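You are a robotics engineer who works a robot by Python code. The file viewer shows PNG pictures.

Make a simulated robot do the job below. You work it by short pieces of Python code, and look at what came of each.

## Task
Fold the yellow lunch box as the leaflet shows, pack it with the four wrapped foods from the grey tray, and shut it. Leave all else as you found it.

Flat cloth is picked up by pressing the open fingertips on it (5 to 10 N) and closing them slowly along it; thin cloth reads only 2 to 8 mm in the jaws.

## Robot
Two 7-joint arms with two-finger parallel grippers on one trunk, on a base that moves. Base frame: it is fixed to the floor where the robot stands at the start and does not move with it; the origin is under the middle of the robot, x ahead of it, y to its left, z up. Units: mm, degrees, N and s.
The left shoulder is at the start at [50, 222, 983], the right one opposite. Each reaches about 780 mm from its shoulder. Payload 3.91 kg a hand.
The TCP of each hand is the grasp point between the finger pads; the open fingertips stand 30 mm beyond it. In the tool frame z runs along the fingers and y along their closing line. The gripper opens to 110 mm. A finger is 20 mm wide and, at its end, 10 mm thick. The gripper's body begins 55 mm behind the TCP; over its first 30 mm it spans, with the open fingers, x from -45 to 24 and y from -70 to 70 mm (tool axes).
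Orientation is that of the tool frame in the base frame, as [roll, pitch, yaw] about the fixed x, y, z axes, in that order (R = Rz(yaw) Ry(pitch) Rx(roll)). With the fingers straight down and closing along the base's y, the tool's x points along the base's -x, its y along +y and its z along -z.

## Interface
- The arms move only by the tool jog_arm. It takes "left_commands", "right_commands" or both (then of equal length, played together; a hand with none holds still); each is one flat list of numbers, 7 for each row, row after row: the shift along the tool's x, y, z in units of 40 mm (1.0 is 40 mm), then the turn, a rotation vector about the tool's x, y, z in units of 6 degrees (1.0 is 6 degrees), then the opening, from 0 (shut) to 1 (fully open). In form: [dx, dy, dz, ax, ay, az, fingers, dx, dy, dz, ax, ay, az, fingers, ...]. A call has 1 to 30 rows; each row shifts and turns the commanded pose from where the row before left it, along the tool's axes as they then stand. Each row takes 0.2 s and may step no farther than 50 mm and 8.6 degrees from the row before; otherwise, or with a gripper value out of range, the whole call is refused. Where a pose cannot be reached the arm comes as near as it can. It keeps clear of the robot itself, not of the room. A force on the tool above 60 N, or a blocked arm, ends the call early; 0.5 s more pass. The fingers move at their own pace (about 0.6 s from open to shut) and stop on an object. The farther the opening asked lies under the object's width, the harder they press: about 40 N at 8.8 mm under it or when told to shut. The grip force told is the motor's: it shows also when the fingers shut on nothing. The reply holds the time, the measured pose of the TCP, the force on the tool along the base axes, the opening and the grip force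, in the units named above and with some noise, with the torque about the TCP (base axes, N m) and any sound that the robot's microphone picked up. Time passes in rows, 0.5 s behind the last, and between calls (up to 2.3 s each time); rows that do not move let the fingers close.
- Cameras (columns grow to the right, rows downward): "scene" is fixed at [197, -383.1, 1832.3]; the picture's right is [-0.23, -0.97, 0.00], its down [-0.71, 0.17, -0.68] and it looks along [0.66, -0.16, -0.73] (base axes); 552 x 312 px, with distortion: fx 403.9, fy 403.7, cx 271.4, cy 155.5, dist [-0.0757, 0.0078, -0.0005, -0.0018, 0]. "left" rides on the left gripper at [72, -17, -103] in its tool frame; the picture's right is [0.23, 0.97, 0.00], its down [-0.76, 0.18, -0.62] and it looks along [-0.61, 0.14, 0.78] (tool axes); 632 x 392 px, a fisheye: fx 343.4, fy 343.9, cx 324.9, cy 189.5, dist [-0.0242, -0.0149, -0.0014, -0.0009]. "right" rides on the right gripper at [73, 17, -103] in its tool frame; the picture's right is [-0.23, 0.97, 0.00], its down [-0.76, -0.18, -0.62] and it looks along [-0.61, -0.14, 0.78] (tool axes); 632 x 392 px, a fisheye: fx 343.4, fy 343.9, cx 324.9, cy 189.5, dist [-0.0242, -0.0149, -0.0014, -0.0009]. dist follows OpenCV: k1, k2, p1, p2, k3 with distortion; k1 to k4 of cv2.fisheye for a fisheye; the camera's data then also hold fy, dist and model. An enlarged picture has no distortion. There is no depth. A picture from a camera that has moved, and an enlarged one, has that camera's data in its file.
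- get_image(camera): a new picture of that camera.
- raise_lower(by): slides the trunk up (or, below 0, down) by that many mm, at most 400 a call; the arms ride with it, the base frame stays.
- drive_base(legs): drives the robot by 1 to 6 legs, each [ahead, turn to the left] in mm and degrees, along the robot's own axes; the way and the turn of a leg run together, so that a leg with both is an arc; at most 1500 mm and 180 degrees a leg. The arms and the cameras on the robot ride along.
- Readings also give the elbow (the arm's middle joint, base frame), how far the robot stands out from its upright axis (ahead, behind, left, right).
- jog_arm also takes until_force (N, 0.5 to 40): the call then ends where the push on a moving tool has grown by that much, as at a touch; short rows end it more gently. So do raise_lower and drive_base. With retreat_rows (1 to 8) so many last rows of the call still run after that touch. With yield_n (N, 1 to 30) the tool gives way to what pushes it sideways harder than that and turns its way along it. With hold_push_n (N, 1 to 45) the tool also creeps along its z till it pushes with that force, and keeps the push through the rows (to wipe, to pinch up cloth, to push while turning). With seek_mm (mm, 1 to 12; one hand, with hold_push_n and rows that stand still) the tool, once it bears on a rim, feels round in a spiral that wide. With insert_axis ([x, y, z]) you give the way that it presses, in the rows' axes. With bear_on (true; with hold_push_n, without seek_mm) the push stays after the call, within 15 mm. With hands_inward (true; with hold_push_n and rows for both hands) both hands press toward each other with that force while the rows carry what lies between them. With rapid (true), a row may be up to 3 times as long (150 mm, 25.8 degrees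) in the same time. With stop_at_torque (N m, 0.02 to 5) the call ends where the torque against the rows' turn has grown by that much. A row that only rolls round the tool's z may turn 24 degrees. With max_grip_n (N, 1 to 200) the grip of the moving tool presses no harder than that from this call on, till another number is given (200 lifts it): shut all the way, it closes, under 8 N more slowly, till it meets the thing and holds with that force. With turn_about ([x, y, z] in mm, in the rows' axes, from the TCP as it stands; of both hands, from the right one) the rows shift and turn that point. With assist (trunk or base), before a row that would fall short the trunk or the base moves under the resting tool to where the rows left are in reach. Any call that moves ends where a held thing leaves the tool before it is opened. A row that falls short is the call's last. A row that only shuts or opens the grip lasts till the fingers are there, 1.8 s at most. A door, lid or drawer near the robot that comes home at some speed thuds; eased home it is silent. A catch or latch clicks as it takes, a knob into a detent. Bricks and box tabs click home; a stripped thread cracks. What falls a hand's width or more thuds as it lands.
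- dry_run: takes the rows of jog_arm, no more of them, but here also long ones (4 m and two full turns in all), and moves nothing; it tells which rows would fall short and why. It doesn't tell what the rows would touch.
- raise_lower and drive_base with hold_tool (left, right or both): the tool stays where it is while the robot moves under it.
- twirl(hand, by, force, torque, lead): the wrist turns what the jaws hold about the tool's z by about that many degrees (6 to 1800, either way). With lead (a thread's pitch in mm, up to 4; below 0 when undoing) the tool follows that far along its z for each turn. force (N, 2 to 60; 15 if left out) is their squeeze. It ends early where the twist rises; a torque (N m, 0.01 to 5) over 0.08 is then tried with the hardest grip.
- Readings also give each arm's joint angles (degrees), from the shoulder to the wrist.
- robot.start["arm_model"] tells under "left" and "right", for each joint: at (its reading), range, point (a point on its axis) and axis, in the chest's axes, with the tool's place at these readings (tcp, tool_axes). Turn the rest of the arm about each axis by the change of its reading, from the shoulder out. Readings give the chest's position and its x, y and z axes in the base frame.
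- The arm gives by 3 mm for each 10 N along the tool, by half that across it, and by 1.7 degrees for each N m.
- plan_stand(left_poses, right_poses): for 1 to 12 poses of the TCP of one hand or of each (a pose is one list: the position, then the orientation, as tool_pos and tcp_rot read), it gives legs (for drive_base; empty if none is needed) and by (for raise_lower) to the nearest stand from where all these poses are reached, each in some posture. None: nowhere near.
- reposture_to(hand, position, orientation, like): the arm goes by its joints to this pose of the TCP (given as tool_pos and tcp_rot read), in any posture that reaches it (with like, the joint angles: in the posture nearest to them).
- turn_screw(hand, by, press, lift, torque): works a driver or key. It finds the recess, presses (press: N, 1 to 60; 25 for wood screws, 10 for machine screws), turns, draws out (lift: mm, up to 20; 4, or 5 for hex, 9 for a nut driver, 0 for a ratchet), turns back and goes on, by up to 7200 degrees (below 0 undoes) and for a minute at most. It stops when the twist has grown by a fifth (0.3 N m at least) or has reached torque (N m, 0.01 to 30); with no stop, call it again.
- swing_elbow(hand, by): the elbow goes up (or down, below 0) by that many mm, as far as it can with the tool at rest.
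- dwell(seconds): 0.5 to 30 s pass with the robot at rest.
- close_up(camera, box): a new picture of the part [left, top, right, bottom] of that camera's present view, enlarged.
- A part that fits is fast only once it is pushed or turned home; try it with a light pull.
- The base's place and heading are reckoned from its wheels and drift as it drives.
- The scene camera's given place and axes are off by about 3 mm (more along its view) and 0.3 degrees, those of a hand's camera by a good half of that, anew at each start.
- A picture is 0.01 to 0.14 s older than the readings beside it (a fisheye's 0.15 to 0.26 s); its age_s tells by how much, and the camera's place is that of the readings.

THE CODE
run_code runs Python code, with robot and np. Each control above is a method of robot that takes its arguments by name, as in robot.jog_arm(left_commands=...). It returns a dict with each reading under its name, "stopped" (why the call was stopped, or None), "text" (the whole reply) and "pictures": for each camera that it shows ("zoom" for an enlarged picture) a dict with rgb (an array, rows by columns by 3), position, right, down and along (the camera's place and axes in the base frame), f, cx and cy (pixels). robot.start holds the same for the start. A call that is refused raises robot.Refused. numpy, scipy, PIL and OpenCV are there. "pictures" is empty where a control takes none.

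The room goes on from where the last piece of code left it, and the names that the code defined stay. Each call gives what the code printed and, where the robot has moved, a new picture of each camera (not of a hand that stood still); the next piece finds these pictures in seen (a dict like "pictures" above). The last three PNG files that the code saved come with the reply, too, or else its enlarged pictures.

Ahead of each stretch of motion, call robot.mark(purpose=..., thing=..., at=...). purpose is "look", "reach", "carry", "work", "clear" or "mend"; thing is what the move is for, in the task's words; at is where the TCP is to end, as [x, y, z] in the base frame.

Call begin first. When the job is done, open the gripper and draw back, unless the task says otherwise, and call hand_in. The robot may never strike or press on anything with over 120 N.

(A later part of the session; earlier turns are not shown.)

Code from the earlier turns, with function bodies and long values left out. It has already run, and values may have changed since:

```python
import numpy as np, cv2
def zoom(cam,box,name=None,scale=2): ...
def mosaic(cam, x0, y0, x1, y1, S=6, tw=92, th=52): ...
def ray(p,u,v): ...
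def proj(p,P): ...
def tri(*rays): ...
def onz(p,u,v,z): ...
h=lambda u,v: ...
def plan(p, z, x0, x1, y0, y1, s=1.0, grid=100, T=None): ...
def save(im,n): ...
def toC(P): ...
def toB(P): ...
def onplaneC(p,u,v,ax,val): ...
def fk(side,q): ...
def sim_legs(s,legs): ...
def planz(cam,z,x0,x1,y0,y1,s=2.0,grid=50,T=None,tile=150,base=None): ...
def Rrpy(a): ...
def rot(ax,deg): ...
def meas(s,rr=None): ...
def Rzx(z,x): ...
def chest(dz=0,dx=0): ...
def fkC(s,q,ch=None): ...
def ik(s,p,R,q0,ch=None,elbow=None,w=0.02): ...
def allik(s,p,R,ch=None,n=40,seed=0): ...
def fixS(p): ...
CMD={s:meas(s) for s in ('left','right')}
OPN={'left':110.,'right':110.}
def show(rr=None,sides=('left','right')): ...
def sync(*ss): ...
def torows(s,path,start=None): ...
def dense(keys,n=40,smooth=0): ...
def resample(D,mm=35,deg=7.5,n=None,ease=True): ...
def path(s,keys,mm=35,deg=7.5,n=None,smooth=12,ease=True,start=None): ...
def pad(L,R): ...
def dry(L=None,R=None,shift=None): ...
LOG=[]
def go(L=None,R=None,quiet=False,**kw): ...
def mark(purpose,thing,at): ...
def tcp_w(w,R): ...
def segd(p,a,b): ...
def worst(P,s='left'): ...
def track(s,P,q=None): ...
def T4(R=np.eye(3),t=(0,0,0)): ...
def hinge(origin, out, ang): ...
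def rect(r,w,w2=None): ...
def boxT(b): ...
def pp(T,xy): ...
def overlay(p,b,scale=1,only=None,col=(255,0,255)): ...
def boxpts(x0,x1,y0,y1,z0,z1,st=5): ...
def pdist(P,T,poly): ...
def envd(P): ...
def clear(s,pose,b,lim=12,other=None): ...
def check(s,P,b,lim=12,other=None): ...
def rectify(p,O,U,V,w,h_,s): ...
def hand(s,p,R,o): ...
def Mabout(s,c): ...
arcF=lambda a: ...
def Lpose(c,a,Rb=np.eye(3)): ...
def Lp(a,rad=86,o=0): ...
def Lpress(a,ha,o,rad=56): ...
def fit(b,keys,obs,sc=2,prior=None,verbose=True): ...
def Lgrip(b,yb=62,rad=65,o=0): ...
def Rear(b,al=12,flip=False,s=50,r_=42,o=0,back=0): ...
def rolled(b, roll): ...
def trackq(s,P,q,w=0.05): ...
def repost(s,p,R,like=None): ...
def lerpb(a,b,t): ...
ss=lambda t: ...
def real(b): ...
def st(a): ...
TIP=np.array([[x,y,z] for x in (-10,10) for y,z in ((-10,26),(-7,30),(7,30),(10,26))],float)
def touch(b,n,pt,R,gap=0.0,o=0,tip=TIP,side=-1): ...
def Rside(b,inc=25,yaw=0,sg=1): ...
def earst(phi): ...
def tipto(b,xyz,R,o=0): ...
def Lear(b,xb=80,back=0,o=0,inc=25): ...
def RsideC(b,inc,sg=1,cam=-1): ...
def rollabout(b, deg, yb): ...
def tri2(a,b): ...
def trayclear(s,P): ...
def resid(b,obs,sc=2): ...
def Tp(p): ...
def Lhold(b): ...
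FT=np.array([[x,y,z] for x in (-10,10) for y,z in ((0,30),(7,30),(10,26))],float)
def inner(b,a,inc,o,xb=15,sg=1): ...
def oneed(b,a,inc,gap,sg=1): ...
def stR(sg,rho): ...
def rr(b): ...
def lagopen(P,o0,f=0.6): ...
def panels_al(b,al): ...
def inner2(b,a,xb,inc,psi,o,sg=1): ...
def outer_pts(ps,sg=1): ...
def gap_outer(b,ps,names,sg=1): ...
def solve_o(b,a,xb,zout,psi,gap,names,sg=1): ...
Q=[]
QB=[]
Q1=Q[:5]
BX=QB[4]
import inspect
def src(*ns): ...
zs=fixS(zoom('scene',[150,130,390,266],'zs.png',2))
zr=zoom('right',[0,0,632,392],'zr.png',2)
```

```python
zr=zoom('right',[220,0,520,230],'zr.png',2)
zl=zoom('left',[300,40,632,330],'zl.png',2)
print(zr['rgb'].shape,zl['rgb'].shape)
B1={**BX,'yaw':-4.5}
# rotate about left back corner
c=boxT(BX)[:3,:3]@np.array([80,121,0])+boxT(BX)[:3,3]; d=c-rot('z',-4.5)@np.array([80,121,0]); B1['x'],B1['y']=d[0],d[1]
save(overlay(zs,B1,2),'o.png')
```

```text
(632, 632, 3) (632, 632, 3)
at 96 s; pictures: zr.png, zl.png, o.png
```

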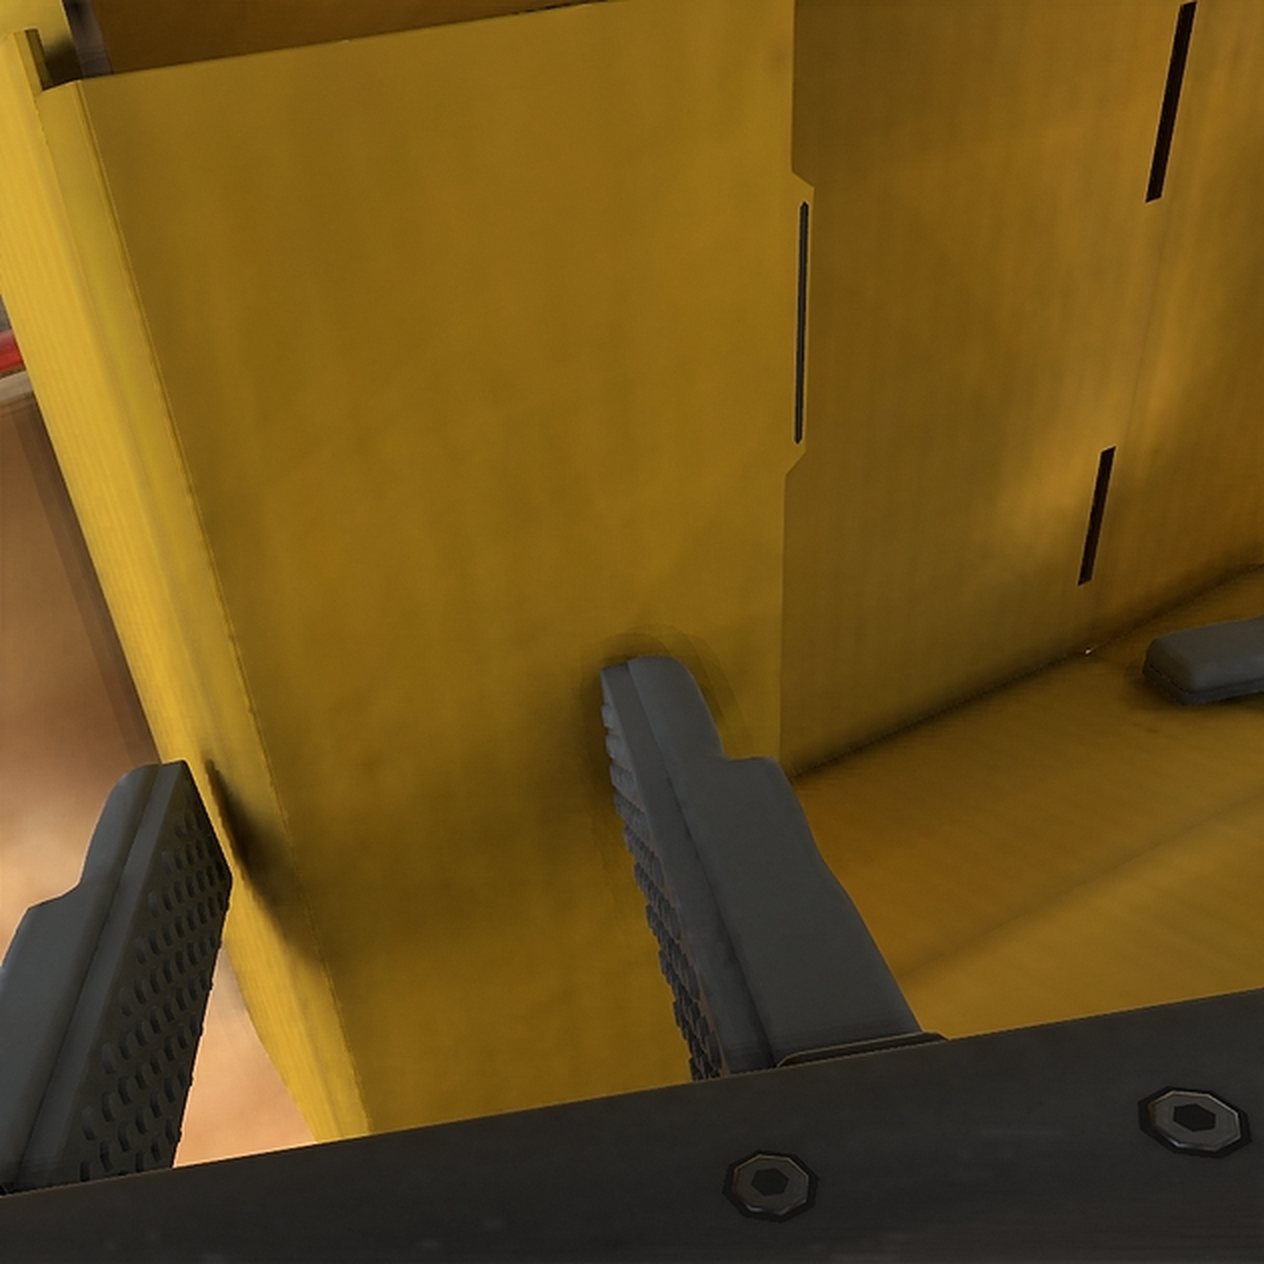

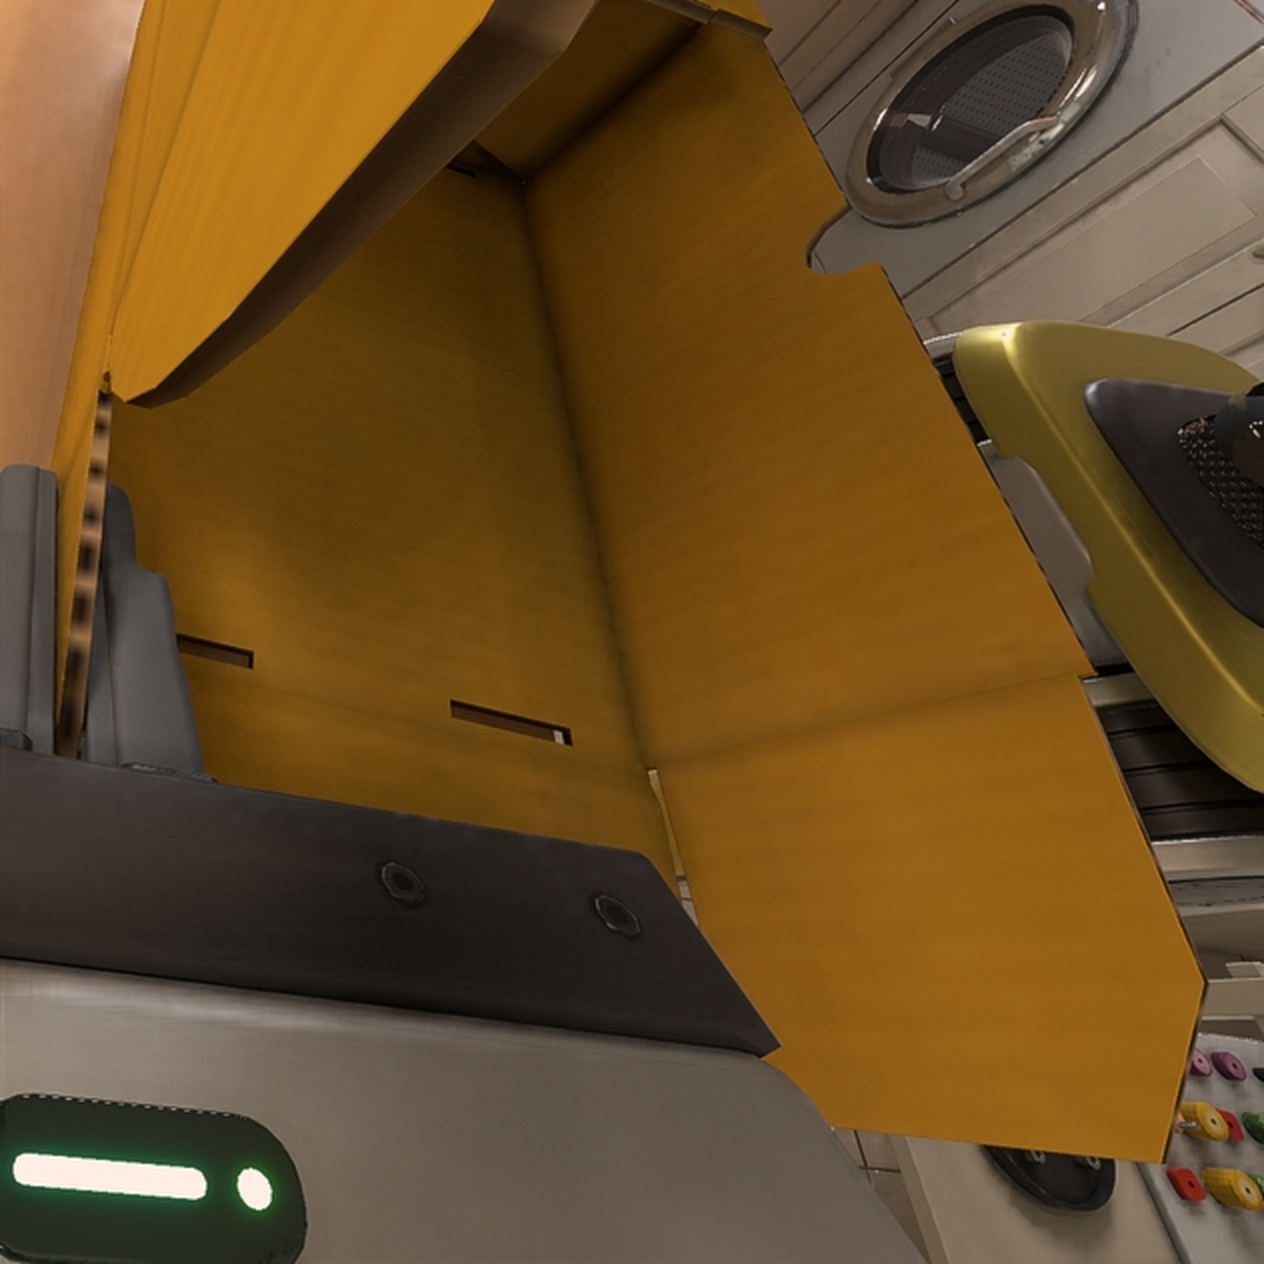

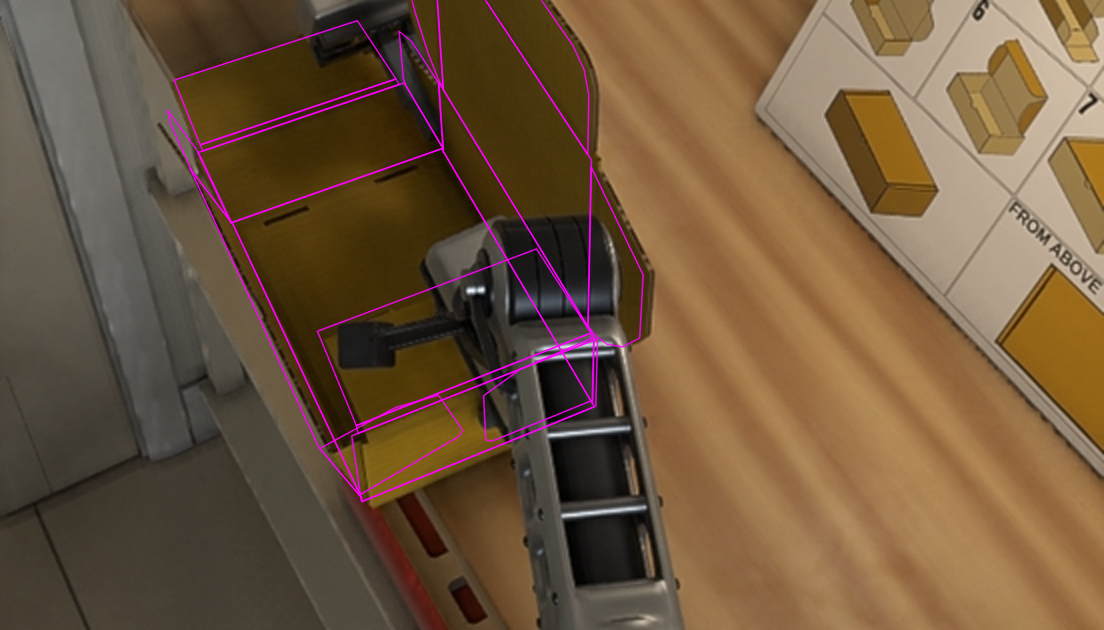

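```python
zr1=zr
zr=zoom('right',[240,0,480,150],'zr.png',2)
save(overlay(zr,B1,2),'o.png')
```

```text
at 96 s; pictures: zr.png, o.png
```

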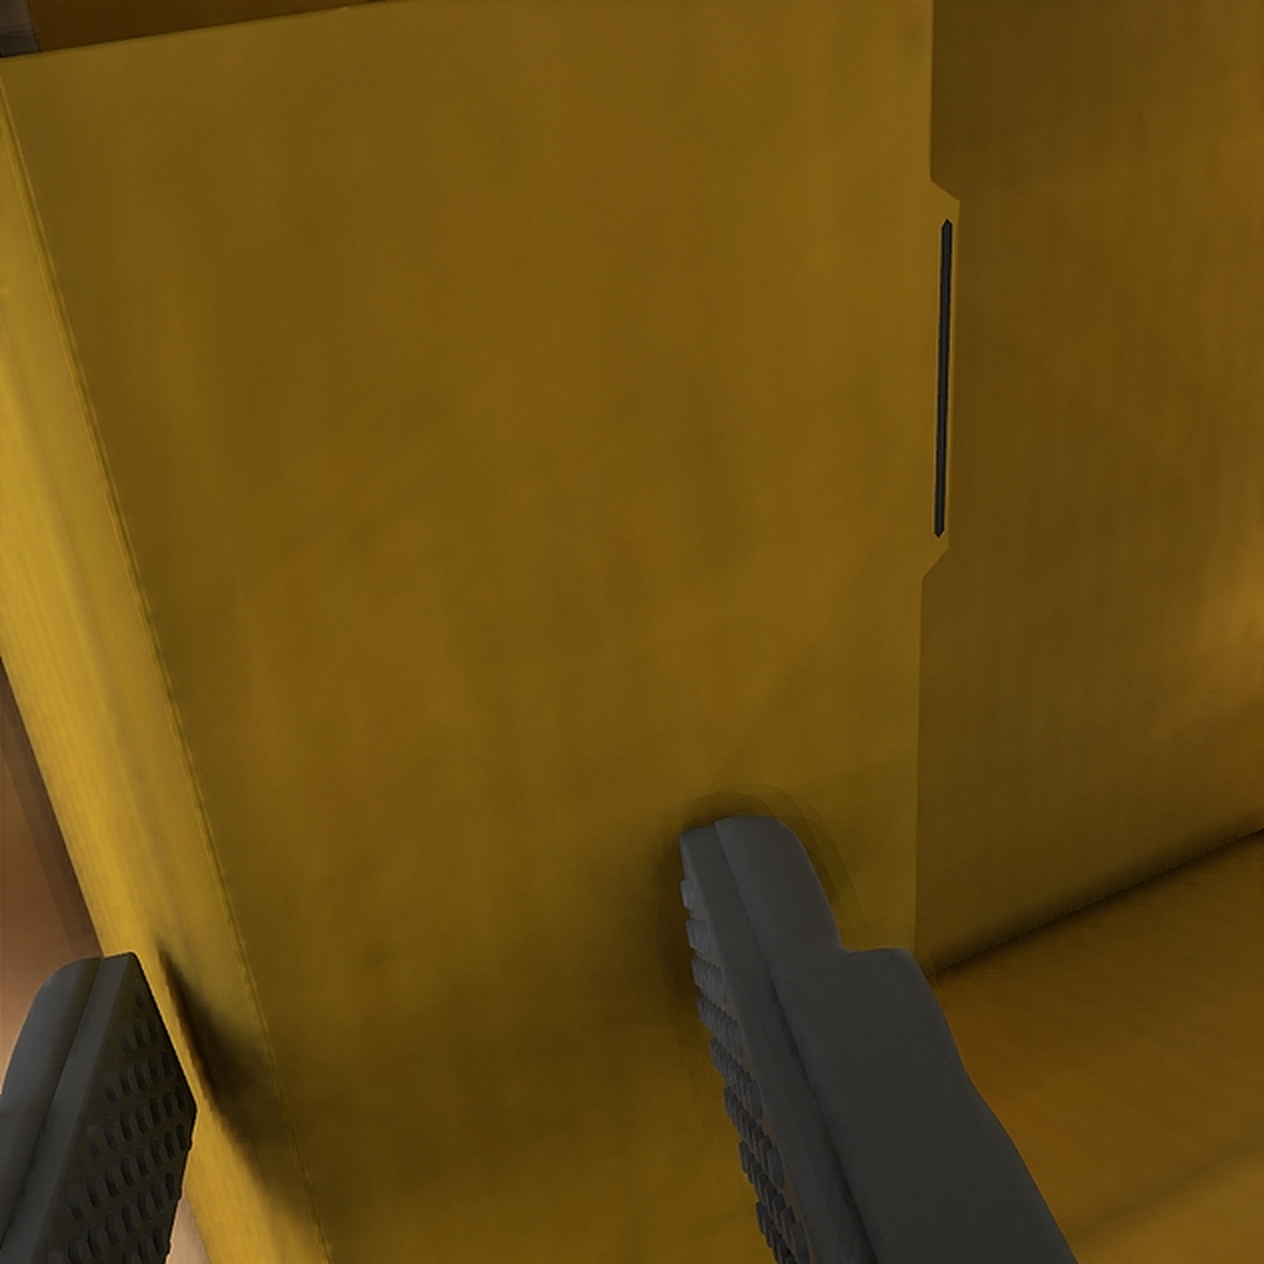

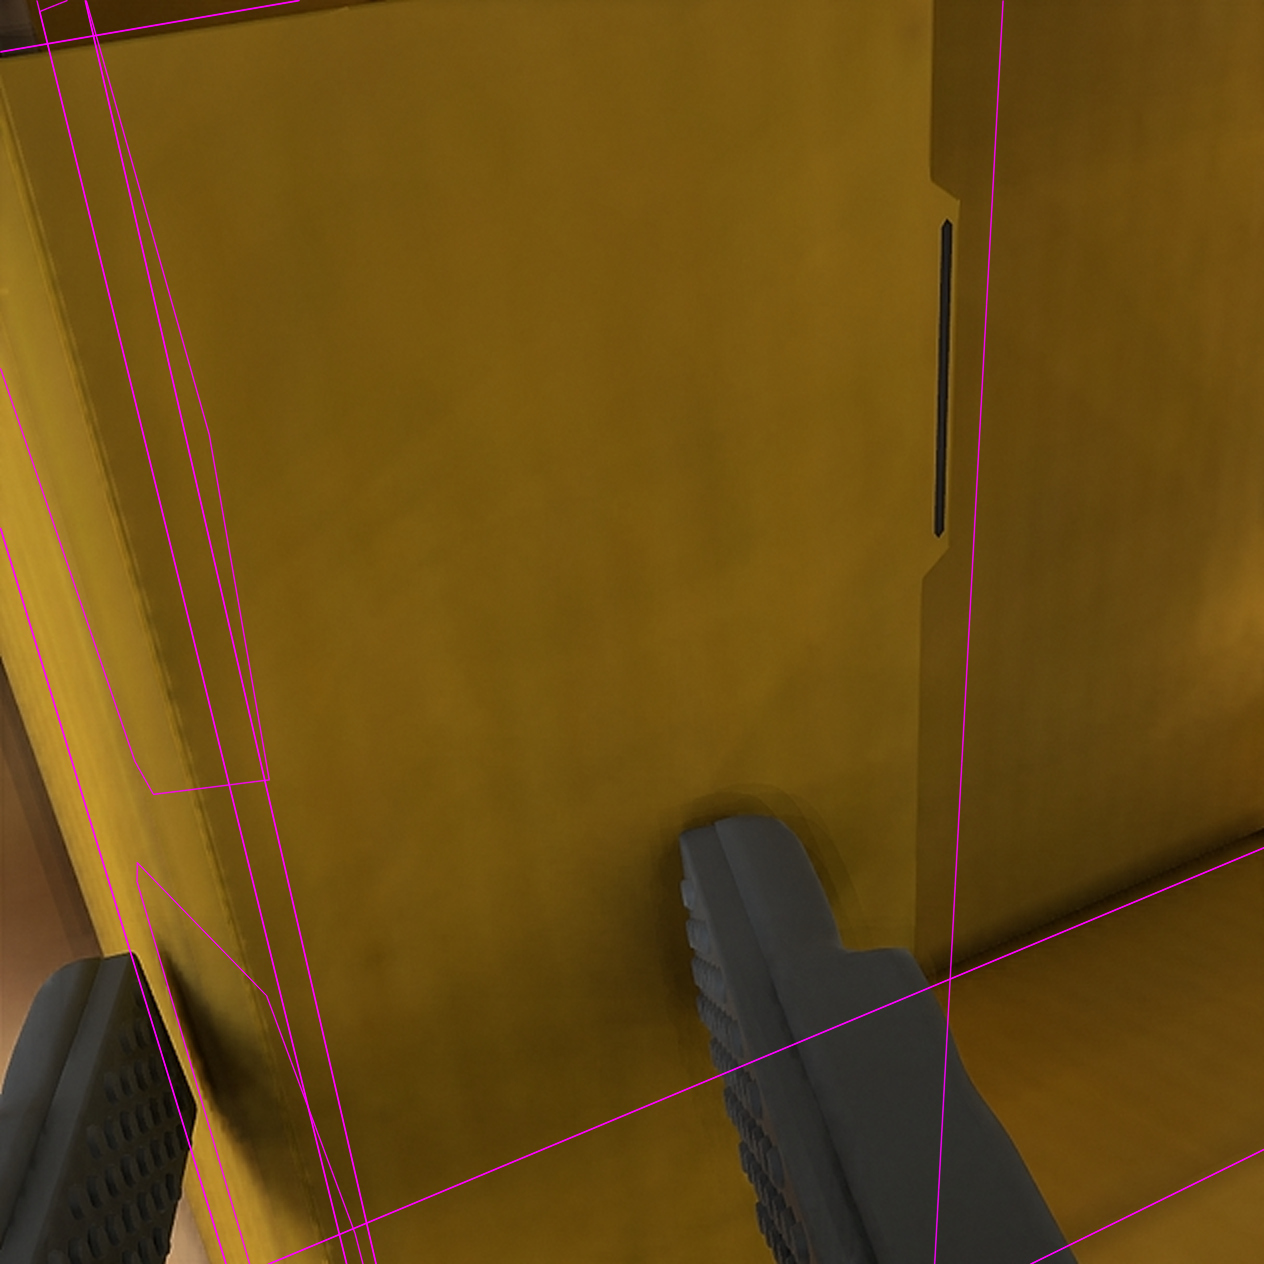

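```python
zr=zoom('right',[140,0,560,160],'zr.png',2)
```

```text
at 96 s; pictures: zr.png
```

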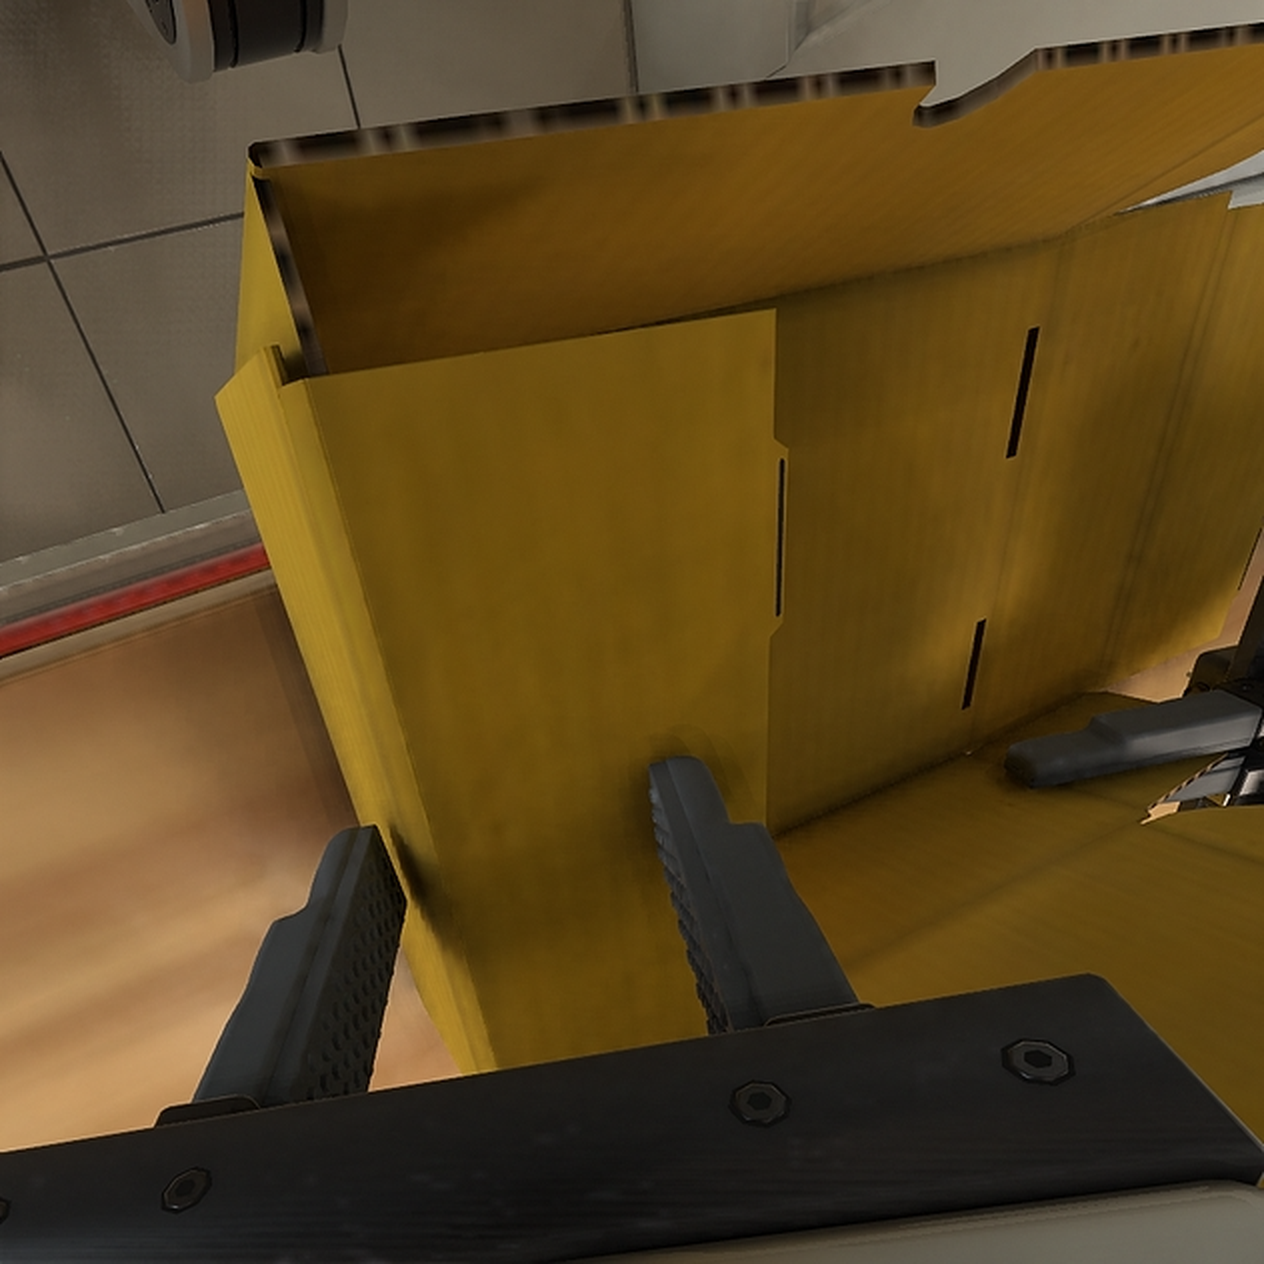

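```python
obsR=[(zr,(776,310),'iR',(71.5,-74),-1.4),(zr,(775,437),'iR',(71.5,-58),-1.4),(zr,(770,637),'iR',(71.5,-27),-1.4),(zr,(305,378),'iR',(0,-77),-1.4),
(zr,(268,345),'sR',(73.5,-81),-1.4),(zr,(216,398),'sR',(0,-81),-1.4),(zr,(463,1072),'sR',((73.5,-81),(73.5,81)),-1.4),(zr,(355,818),'sR',((0,-81),(0,81)),-1.4),
(zr,(1033,328),'base',(-58,117),1.4),(zr,(1012,457),'base',(-27,117),1.4),(zr,(981,620),'base',(27,117),1.4),(zr,(967,708),'base',(58,117),1.4),
(zr,(255,152),'F',(73.3,121.5)),(zr,(930,72),'F',((73.3,121.5),(73.3,-121.5))),(zr,(850,803),'base',((78.6,-100),(78.6,100)),1.4)]
keys=['x','y','z','yaw','pitch','roll','sR','rR','F']
B2=fit(B1,keys,obsR); resid(B2,obsR)
obsS=[(zs,(264,223),'base',(-58,117),1.4),(zs,(308,208),'base',(-27,117),1.4),(zs,(375,181),'base',(27,117),1.4),(zs,(416,167),'base',(58,117),1.4),(zs,(369,506),'sR',(0,-81),-1.4),(zs,(362,444),'sR',(73.5,-81),-1.4),(zs,(327,338),'iR',(71.5,-74),-1.4),(zs,(333,452),'F',(73.3,121.5))]
resid(B2,obsS)
B3=fit(B1,keys,obsR+obsS)
save(overlay(zr,B3,2),'o.png'); save(overlay(zs,B3,2),'o2.png'); save(overlay(zl,B3,2),'o3.png')
```

```text
{'x': 51.7, 'y': -536.6, 'z': 839.0, 'yaw': -3.5, 'pitch': 0.5, 'roll': 0.1, 'sR': 87.5, 'rR': 89.2, 'F': 75.3} rms 0.71 max 2.7
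(776, 310) iR (71.5, -74) [ 0.3 -0.2 -0.1]
(775, 437) iR (71.5, -58) [-0.1  0.1  0.1]
(770, 637) iR (71.5, -27) [-0.4  0.3  0.1]
(305, 378) iR (0, -77) [0.4 0.8 0.2]
(268, 345) sR (73.5, -81) [0.1 1.5 0.3]
(216, 398) sR (0, -81) [0.8 0.3 0. ]
(1033, 328) base (-58, 117) [-0.9 -0.4 -0.7]
(1012, 457) base (-27, 117) [ 1.2 -0.2  0.1]
(981, 620) base (27, 117) [-1.7  0.5 -0.3]
(967, 708) base (58, 117) [0.2 0.4 0.7]
(255, 152) F (73.3, 121.5) [ 0.1 -0.1 -0. ]
(264, 223) base (-58, 117) [ 0.9 -0.5 -0.2]
(308, 208) base (-27, 117) [ 2.5 -1.3 -0.4]
(375, 181) base (27, 117) [0.6 0.4 0.5]
(416, 167) base (58, 117) [ 1.2 -0.3  0.2]
(369, 506) sR (0, -81) [1.8 0.3 0.5]
(362, 444) sR (73.5, -81) [1.4 0.6 0.7]
(327, 338) iR (71.5, -74) [ 2.4 -1.  -0.1]
(333, 452) F (73.3, 121.5) [ 2.2 -1.9 -0.7]
{'x': 52.2, 'y': -537.2, 'z': 839.8, 'yaw': -3.4, 'pitch': 0.5, 'roll': -0.0, 'sR': 87.8, 'rR': 89.7, 'F': 75.5} rms 0.83 max 2.8
at 96 s; pictures: o.png, o2.png, o3.png
```

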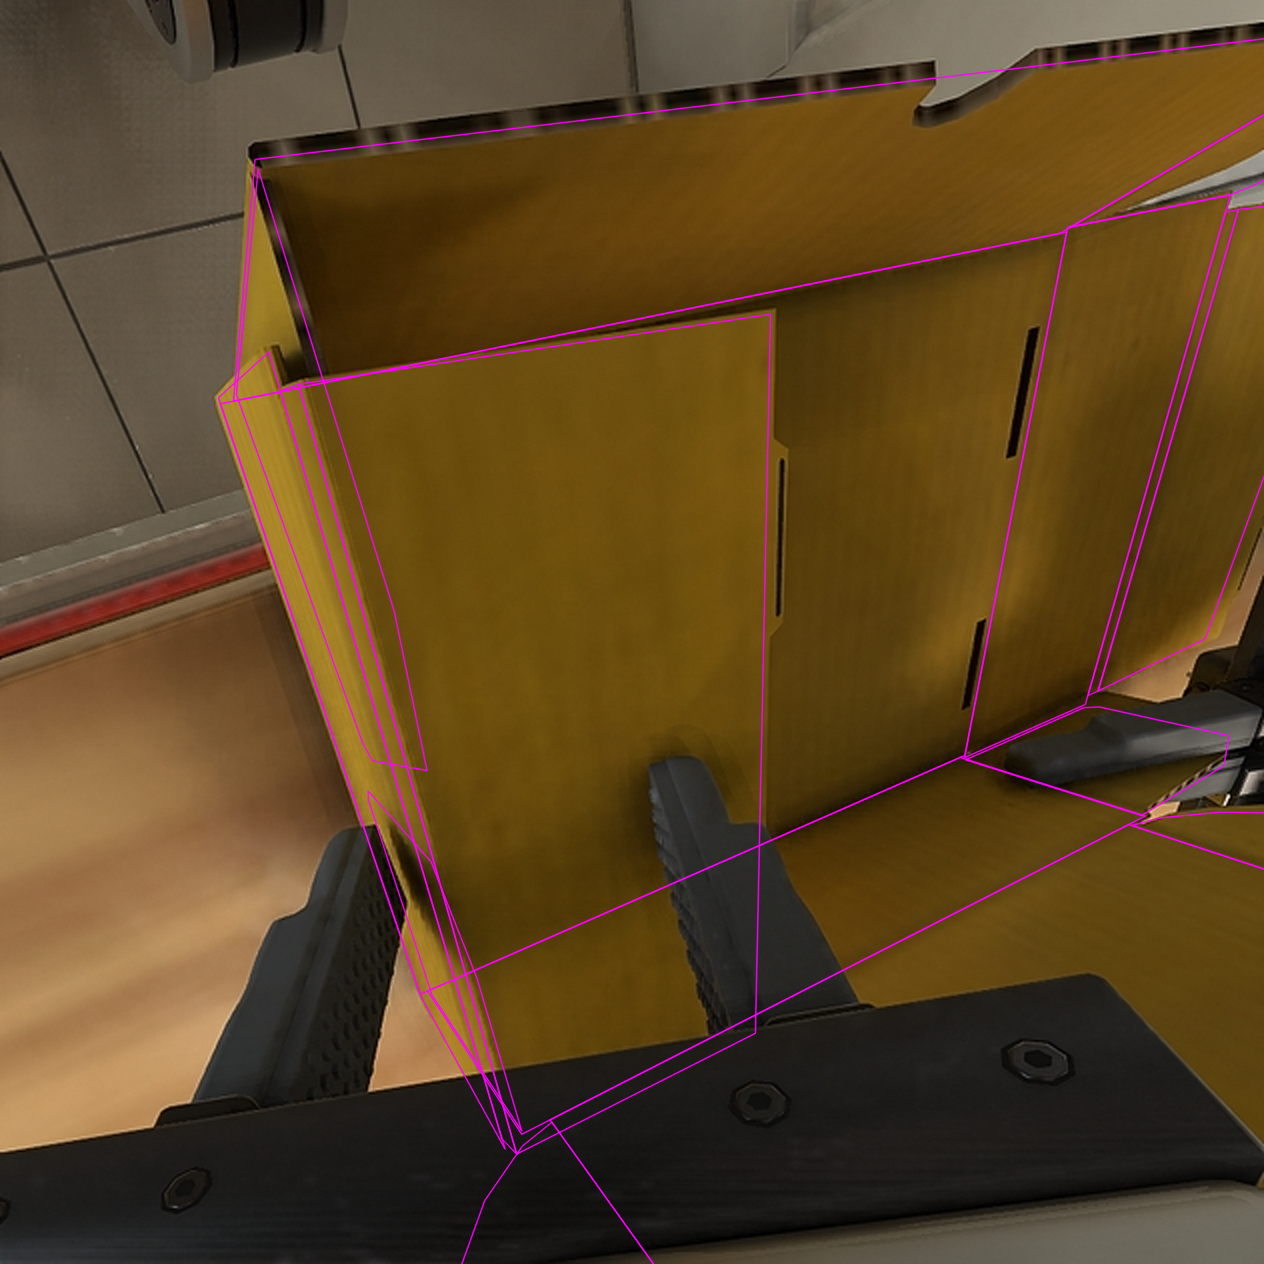

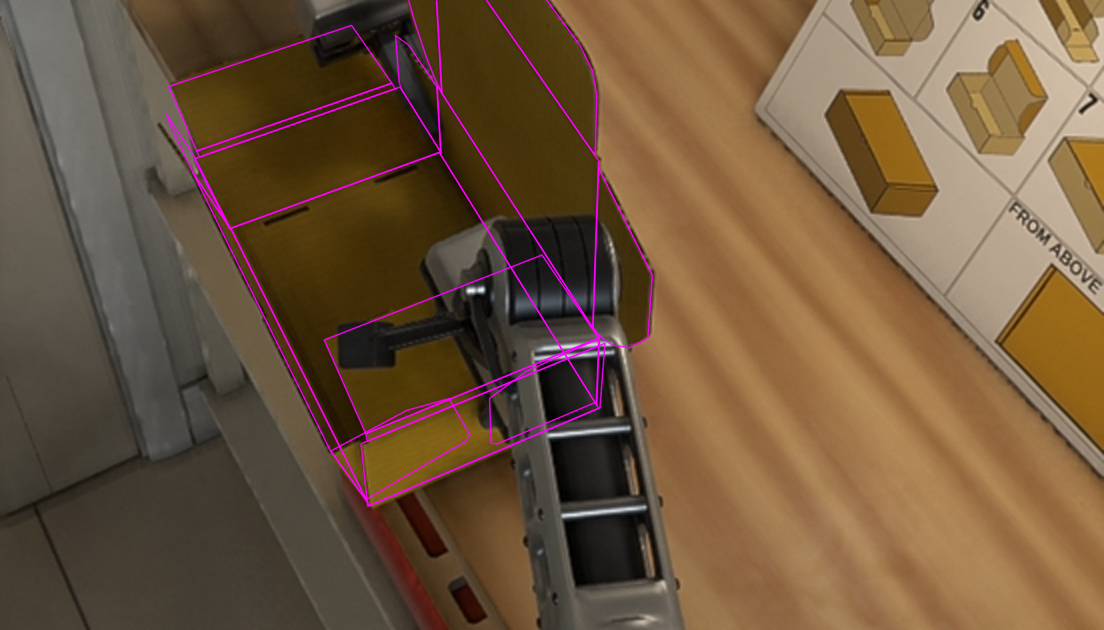

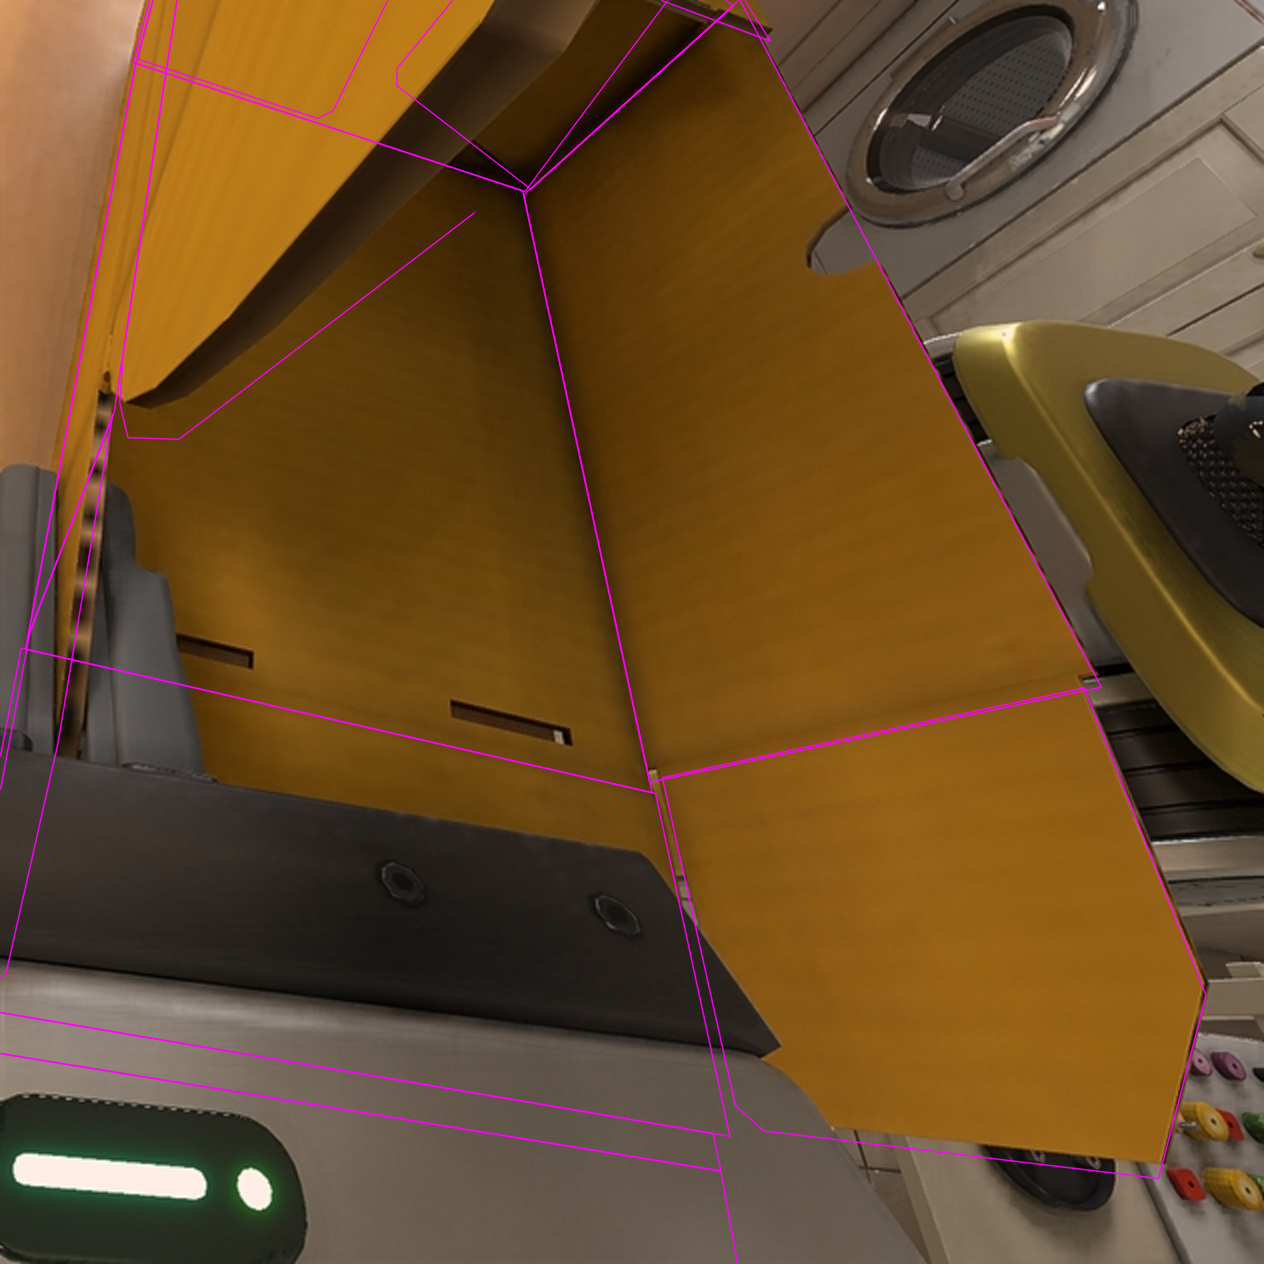

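```python
import re
for t in LOG[-7:]:
    print([l for l in t.split('\n') if l.startswith(('time','right_tool_pos','right_force','right_torque','right_opening','left_force','left_torque','right_tcp')) or 'sound' in l or 'heard' in l])
z1=zoom('right',[250,0,310,50],'z1.png',1.5)
z2=zoom('left',[395,25,500,110],'z2.png',1.5)
z3=zoom('scene',[210,205,270,245],'z3.png',2)
```

```text
['time: 77.3', 'left_force: [-0.3, 0.7, -0.1]', 'left_torque: [0.01, 0.0, 0.01]', 'right_tool_pos: [690.1, -550.8, 986.4]', 'right_tcp_rot: [-139.0, -46.9, -34.6]', 'right_force: [0.1, -0.3, 0.0]', 'right_torque: [0.0, 0.0, 0.02]', 'right_opening: 0.1']
['time: 83.0', 'left_force: [-0.9, 0.1, 0.1]', 'left_torque: [0.01, -0.04, 0.04]', 'right_tool_pos: [634.6, -585.6, 912.1]', 'right_tcp_rot: [112.0, 0.0, 105.6]', 'right_force: [0.2, -1.3, -0.7]', 'right_torque: [-0.01, -0.01, 0.01]', 'right_opening: 0.1']
['time: 86.1', 'left_force: [-0.7, 0.2, 0.6]', 'left_torque: [0.03, 0.01, 0.05]', 'right_tool_pos: [634.6, -585.7, 912.1]', 'right_tcp_rot: [112.0, 0.0, 105.6]', 'right_force: [-0.2, -0.8, 0.7]', 'right_torque: [0.0, 0.01, 0.05]', 'right_opening: 0.1']
['time: 87.7', 'left_force: [0.7, -0.4, -0.8]', 'left_torque: [0.02, -0.16, -0.03]', 'right_tool_pos: [633.4, -568.0, 905.7]', 'right_tcp_rot: [112.0, 0.1, 105.6]', 'right_force: [0.3, -0.1, 0.2]', 'right_torque: [0.02, 0.02, 0.04]', 'right_opening: 0.1']
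['time: 91.1', 'left_force: [0.7, -0.3, 3.5]', 'left_torque: [-0.09, 0.39, -0.02]', 'right_tool_pos: [806.9, -530.5, 977.7]', 'right_tcp_rot: [112.2, 0.1, 105.7]', 'right_force: [-1.0, -0.9, -0.5]', 'right_torque: [0.0, 0.0, -0.03]', 'right_opening: 0.1']
['time: 94.0', 'left_force: [0.5, -0.7, 3.9]', 'left_torque: [-0.05, 0.38, 0.0]', 'right_tool_pos: [841.0, -519.9, 941.8]', 'right_tcp_rot: [162.6, 0.3, 105.4]', 'right_force: [-0.9, 0.6, 7.3]', 'right_torque: [0.08, -0.21, 0.03]', 'right_opening: 53.3']
['time: 95.8', 'left_force: [-0.6, 1.4, 3.8]', 'left_torque: [0.0, 0.34, -0.23]', 'right_tool_pos: [825.0, -483.4, 939.0]', 'right_tcp_rot: [153.6, 0.1, 105.5]', 'right_force: [0.6, -0.2, 1.5]', 'right_torque: [-0.01, -0.07, -0.06]', 'right_opening: 52.6']
at 96 s; pictures: z1.png, z2.png, z3.png
```

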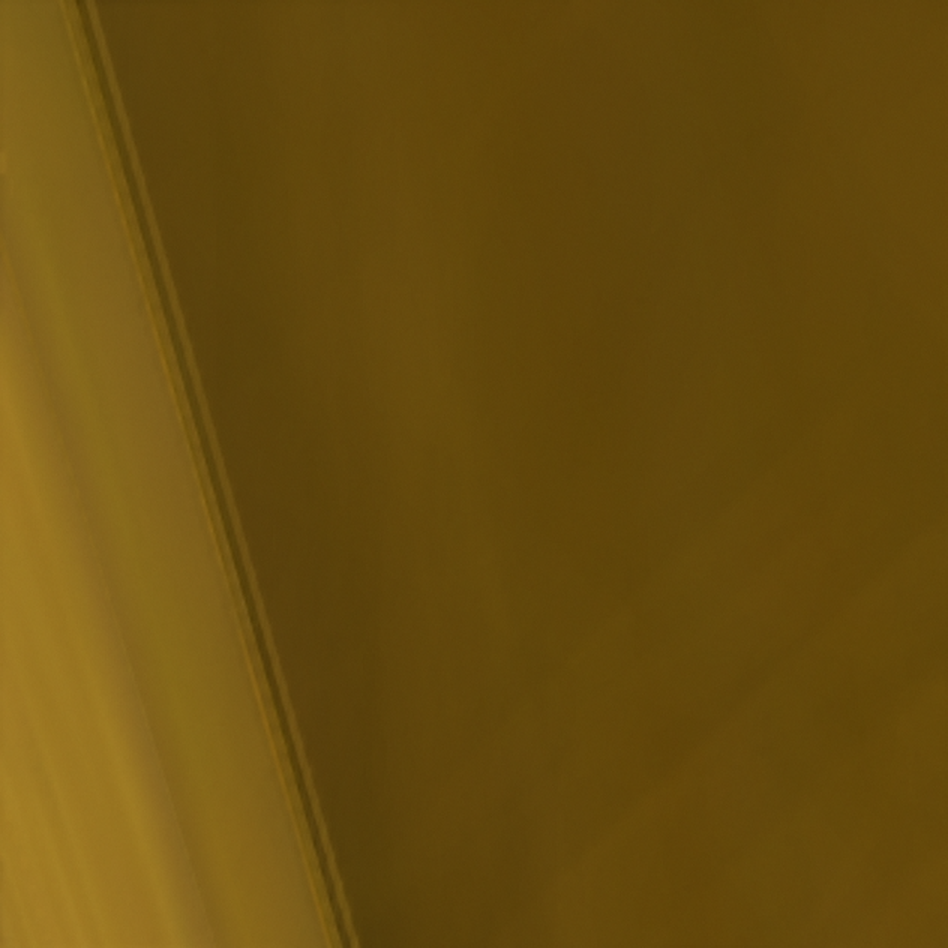

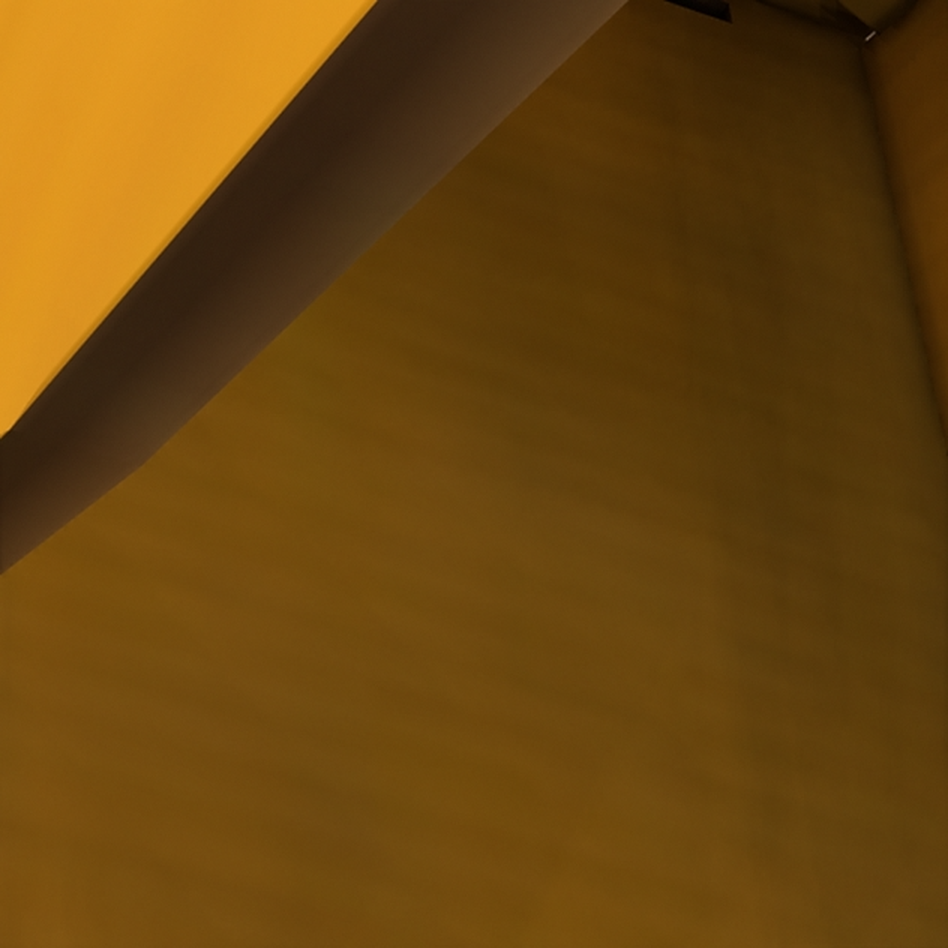

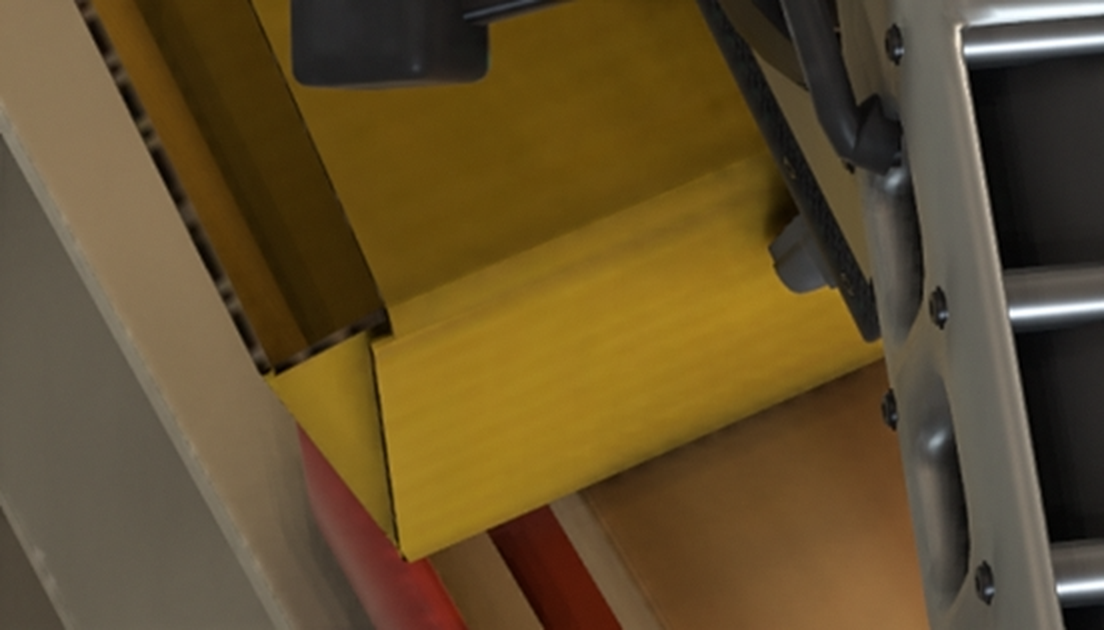

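```python
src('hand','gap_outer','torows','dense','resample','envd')
print(FT, TIP)
p,R=meas('right'); o=52.6
Tb=boxT(B3)
def tob(P,b): T=boxT(b); return (np.atleast_2d(P)-T[:3,3])@T[:3,:3]
print('inner tip',tob((FT+[0,o/2,0])@R.T+p,B3)); print('outer pad tip',tob(np.array([[-10,-o/2,30],[10,-o/2,30]])@R.T+p,B3))
print(CMD['right'],OPN)
```

```text
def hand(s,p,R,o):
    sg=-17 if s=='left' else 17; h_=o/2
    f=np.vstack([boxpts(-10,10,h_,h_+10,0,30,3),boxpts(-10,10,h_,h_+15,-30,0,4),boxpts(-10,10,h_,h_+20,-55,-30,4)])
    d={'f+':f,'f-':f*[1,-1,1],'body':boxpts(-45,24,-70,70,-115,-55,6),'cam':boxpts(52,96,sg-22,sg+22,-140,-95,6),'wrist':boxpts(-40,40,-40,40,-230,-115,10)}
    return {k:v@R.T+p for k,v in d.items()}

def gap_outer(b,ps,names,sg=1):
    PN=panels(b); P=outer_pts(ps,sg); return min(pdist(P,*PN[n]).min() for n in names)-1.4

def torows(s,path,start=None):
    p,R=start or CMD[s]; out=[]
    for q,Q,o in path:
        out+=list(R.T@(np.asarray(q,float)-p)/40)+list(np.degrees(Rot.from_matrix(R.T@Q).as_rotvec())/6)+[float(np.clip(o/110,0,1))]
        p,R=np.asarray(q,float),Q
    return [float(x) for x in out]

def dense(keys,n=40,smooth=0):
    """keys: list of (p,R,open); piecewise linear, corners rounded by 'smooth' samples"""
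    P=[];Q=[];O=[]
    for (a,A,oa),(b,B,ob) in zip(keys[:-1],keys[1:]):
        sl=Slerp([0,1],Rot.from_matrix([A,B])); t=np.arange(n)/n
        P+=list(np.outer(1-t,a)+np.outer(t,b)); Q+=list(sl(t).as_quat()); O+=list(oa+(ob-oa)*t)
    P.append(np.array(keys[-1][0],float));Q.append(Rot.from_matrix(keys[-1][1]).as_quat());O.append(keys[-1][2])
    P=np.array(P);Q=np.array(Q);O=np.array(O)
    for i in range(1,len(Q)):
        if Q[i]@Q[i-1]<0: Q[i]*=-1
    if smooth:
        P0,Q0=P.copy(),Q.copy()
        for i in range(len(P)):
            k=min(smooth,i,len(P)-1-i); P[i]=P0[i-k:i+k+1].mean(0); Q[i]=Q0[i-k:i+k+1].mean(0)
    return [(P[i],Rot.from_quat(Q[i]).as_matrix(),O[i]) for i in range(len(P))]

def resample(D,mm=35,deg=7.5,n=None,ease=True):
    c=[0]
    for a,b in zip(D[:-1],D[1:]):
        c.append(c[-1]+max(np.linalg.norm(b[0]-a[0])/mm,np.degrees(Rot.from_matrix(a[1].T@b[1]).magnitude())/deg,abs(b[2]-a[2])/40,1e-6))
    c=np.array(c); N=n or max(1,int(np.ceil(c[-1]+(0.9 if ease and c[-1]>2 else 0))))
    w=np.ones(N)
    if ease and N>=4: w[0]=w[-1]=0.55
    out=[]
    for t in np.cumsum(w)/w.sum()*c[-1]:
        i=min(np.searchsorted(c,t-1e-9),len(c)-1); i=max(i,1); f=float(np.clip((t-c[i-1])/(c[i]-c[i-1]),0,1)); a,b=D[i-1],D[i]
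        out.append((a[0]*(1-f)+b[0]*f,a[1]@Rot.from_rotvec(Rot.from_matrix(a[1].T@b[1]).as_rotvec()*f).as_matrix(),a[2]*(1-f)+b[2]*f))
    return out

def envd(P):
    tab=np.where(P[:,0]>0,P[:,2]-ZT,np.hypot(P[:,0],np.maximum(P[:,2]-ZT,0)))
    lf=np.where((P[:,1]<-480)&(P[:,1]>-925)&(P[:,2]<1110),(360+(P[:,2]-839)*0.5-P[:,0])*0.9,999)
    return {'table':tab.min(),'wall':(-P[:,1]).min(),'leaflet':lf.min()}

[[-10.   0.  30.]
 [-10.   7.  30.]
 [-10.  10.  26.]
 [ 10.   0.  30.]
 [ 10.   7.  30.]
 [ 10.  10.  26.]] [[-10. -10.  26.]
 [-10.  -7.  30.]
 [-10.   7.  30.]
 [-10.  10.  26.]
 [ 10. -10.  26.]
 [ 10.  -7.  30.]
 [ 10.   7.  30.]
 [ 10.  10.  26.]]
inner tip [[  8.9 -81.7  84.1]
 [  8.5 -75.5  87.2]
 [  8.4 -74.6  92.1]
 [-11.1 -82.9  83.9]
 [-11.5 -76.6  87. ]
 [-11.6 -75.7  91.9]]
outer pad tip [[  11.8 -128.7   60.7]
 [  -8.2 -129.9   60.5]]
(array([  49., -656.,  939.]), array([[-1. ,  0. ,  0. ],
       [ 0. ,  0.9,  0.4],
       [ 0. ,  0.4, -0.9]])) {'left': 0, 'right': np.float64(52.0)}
at 96 s; pictures: none, as the robot has not moved
```

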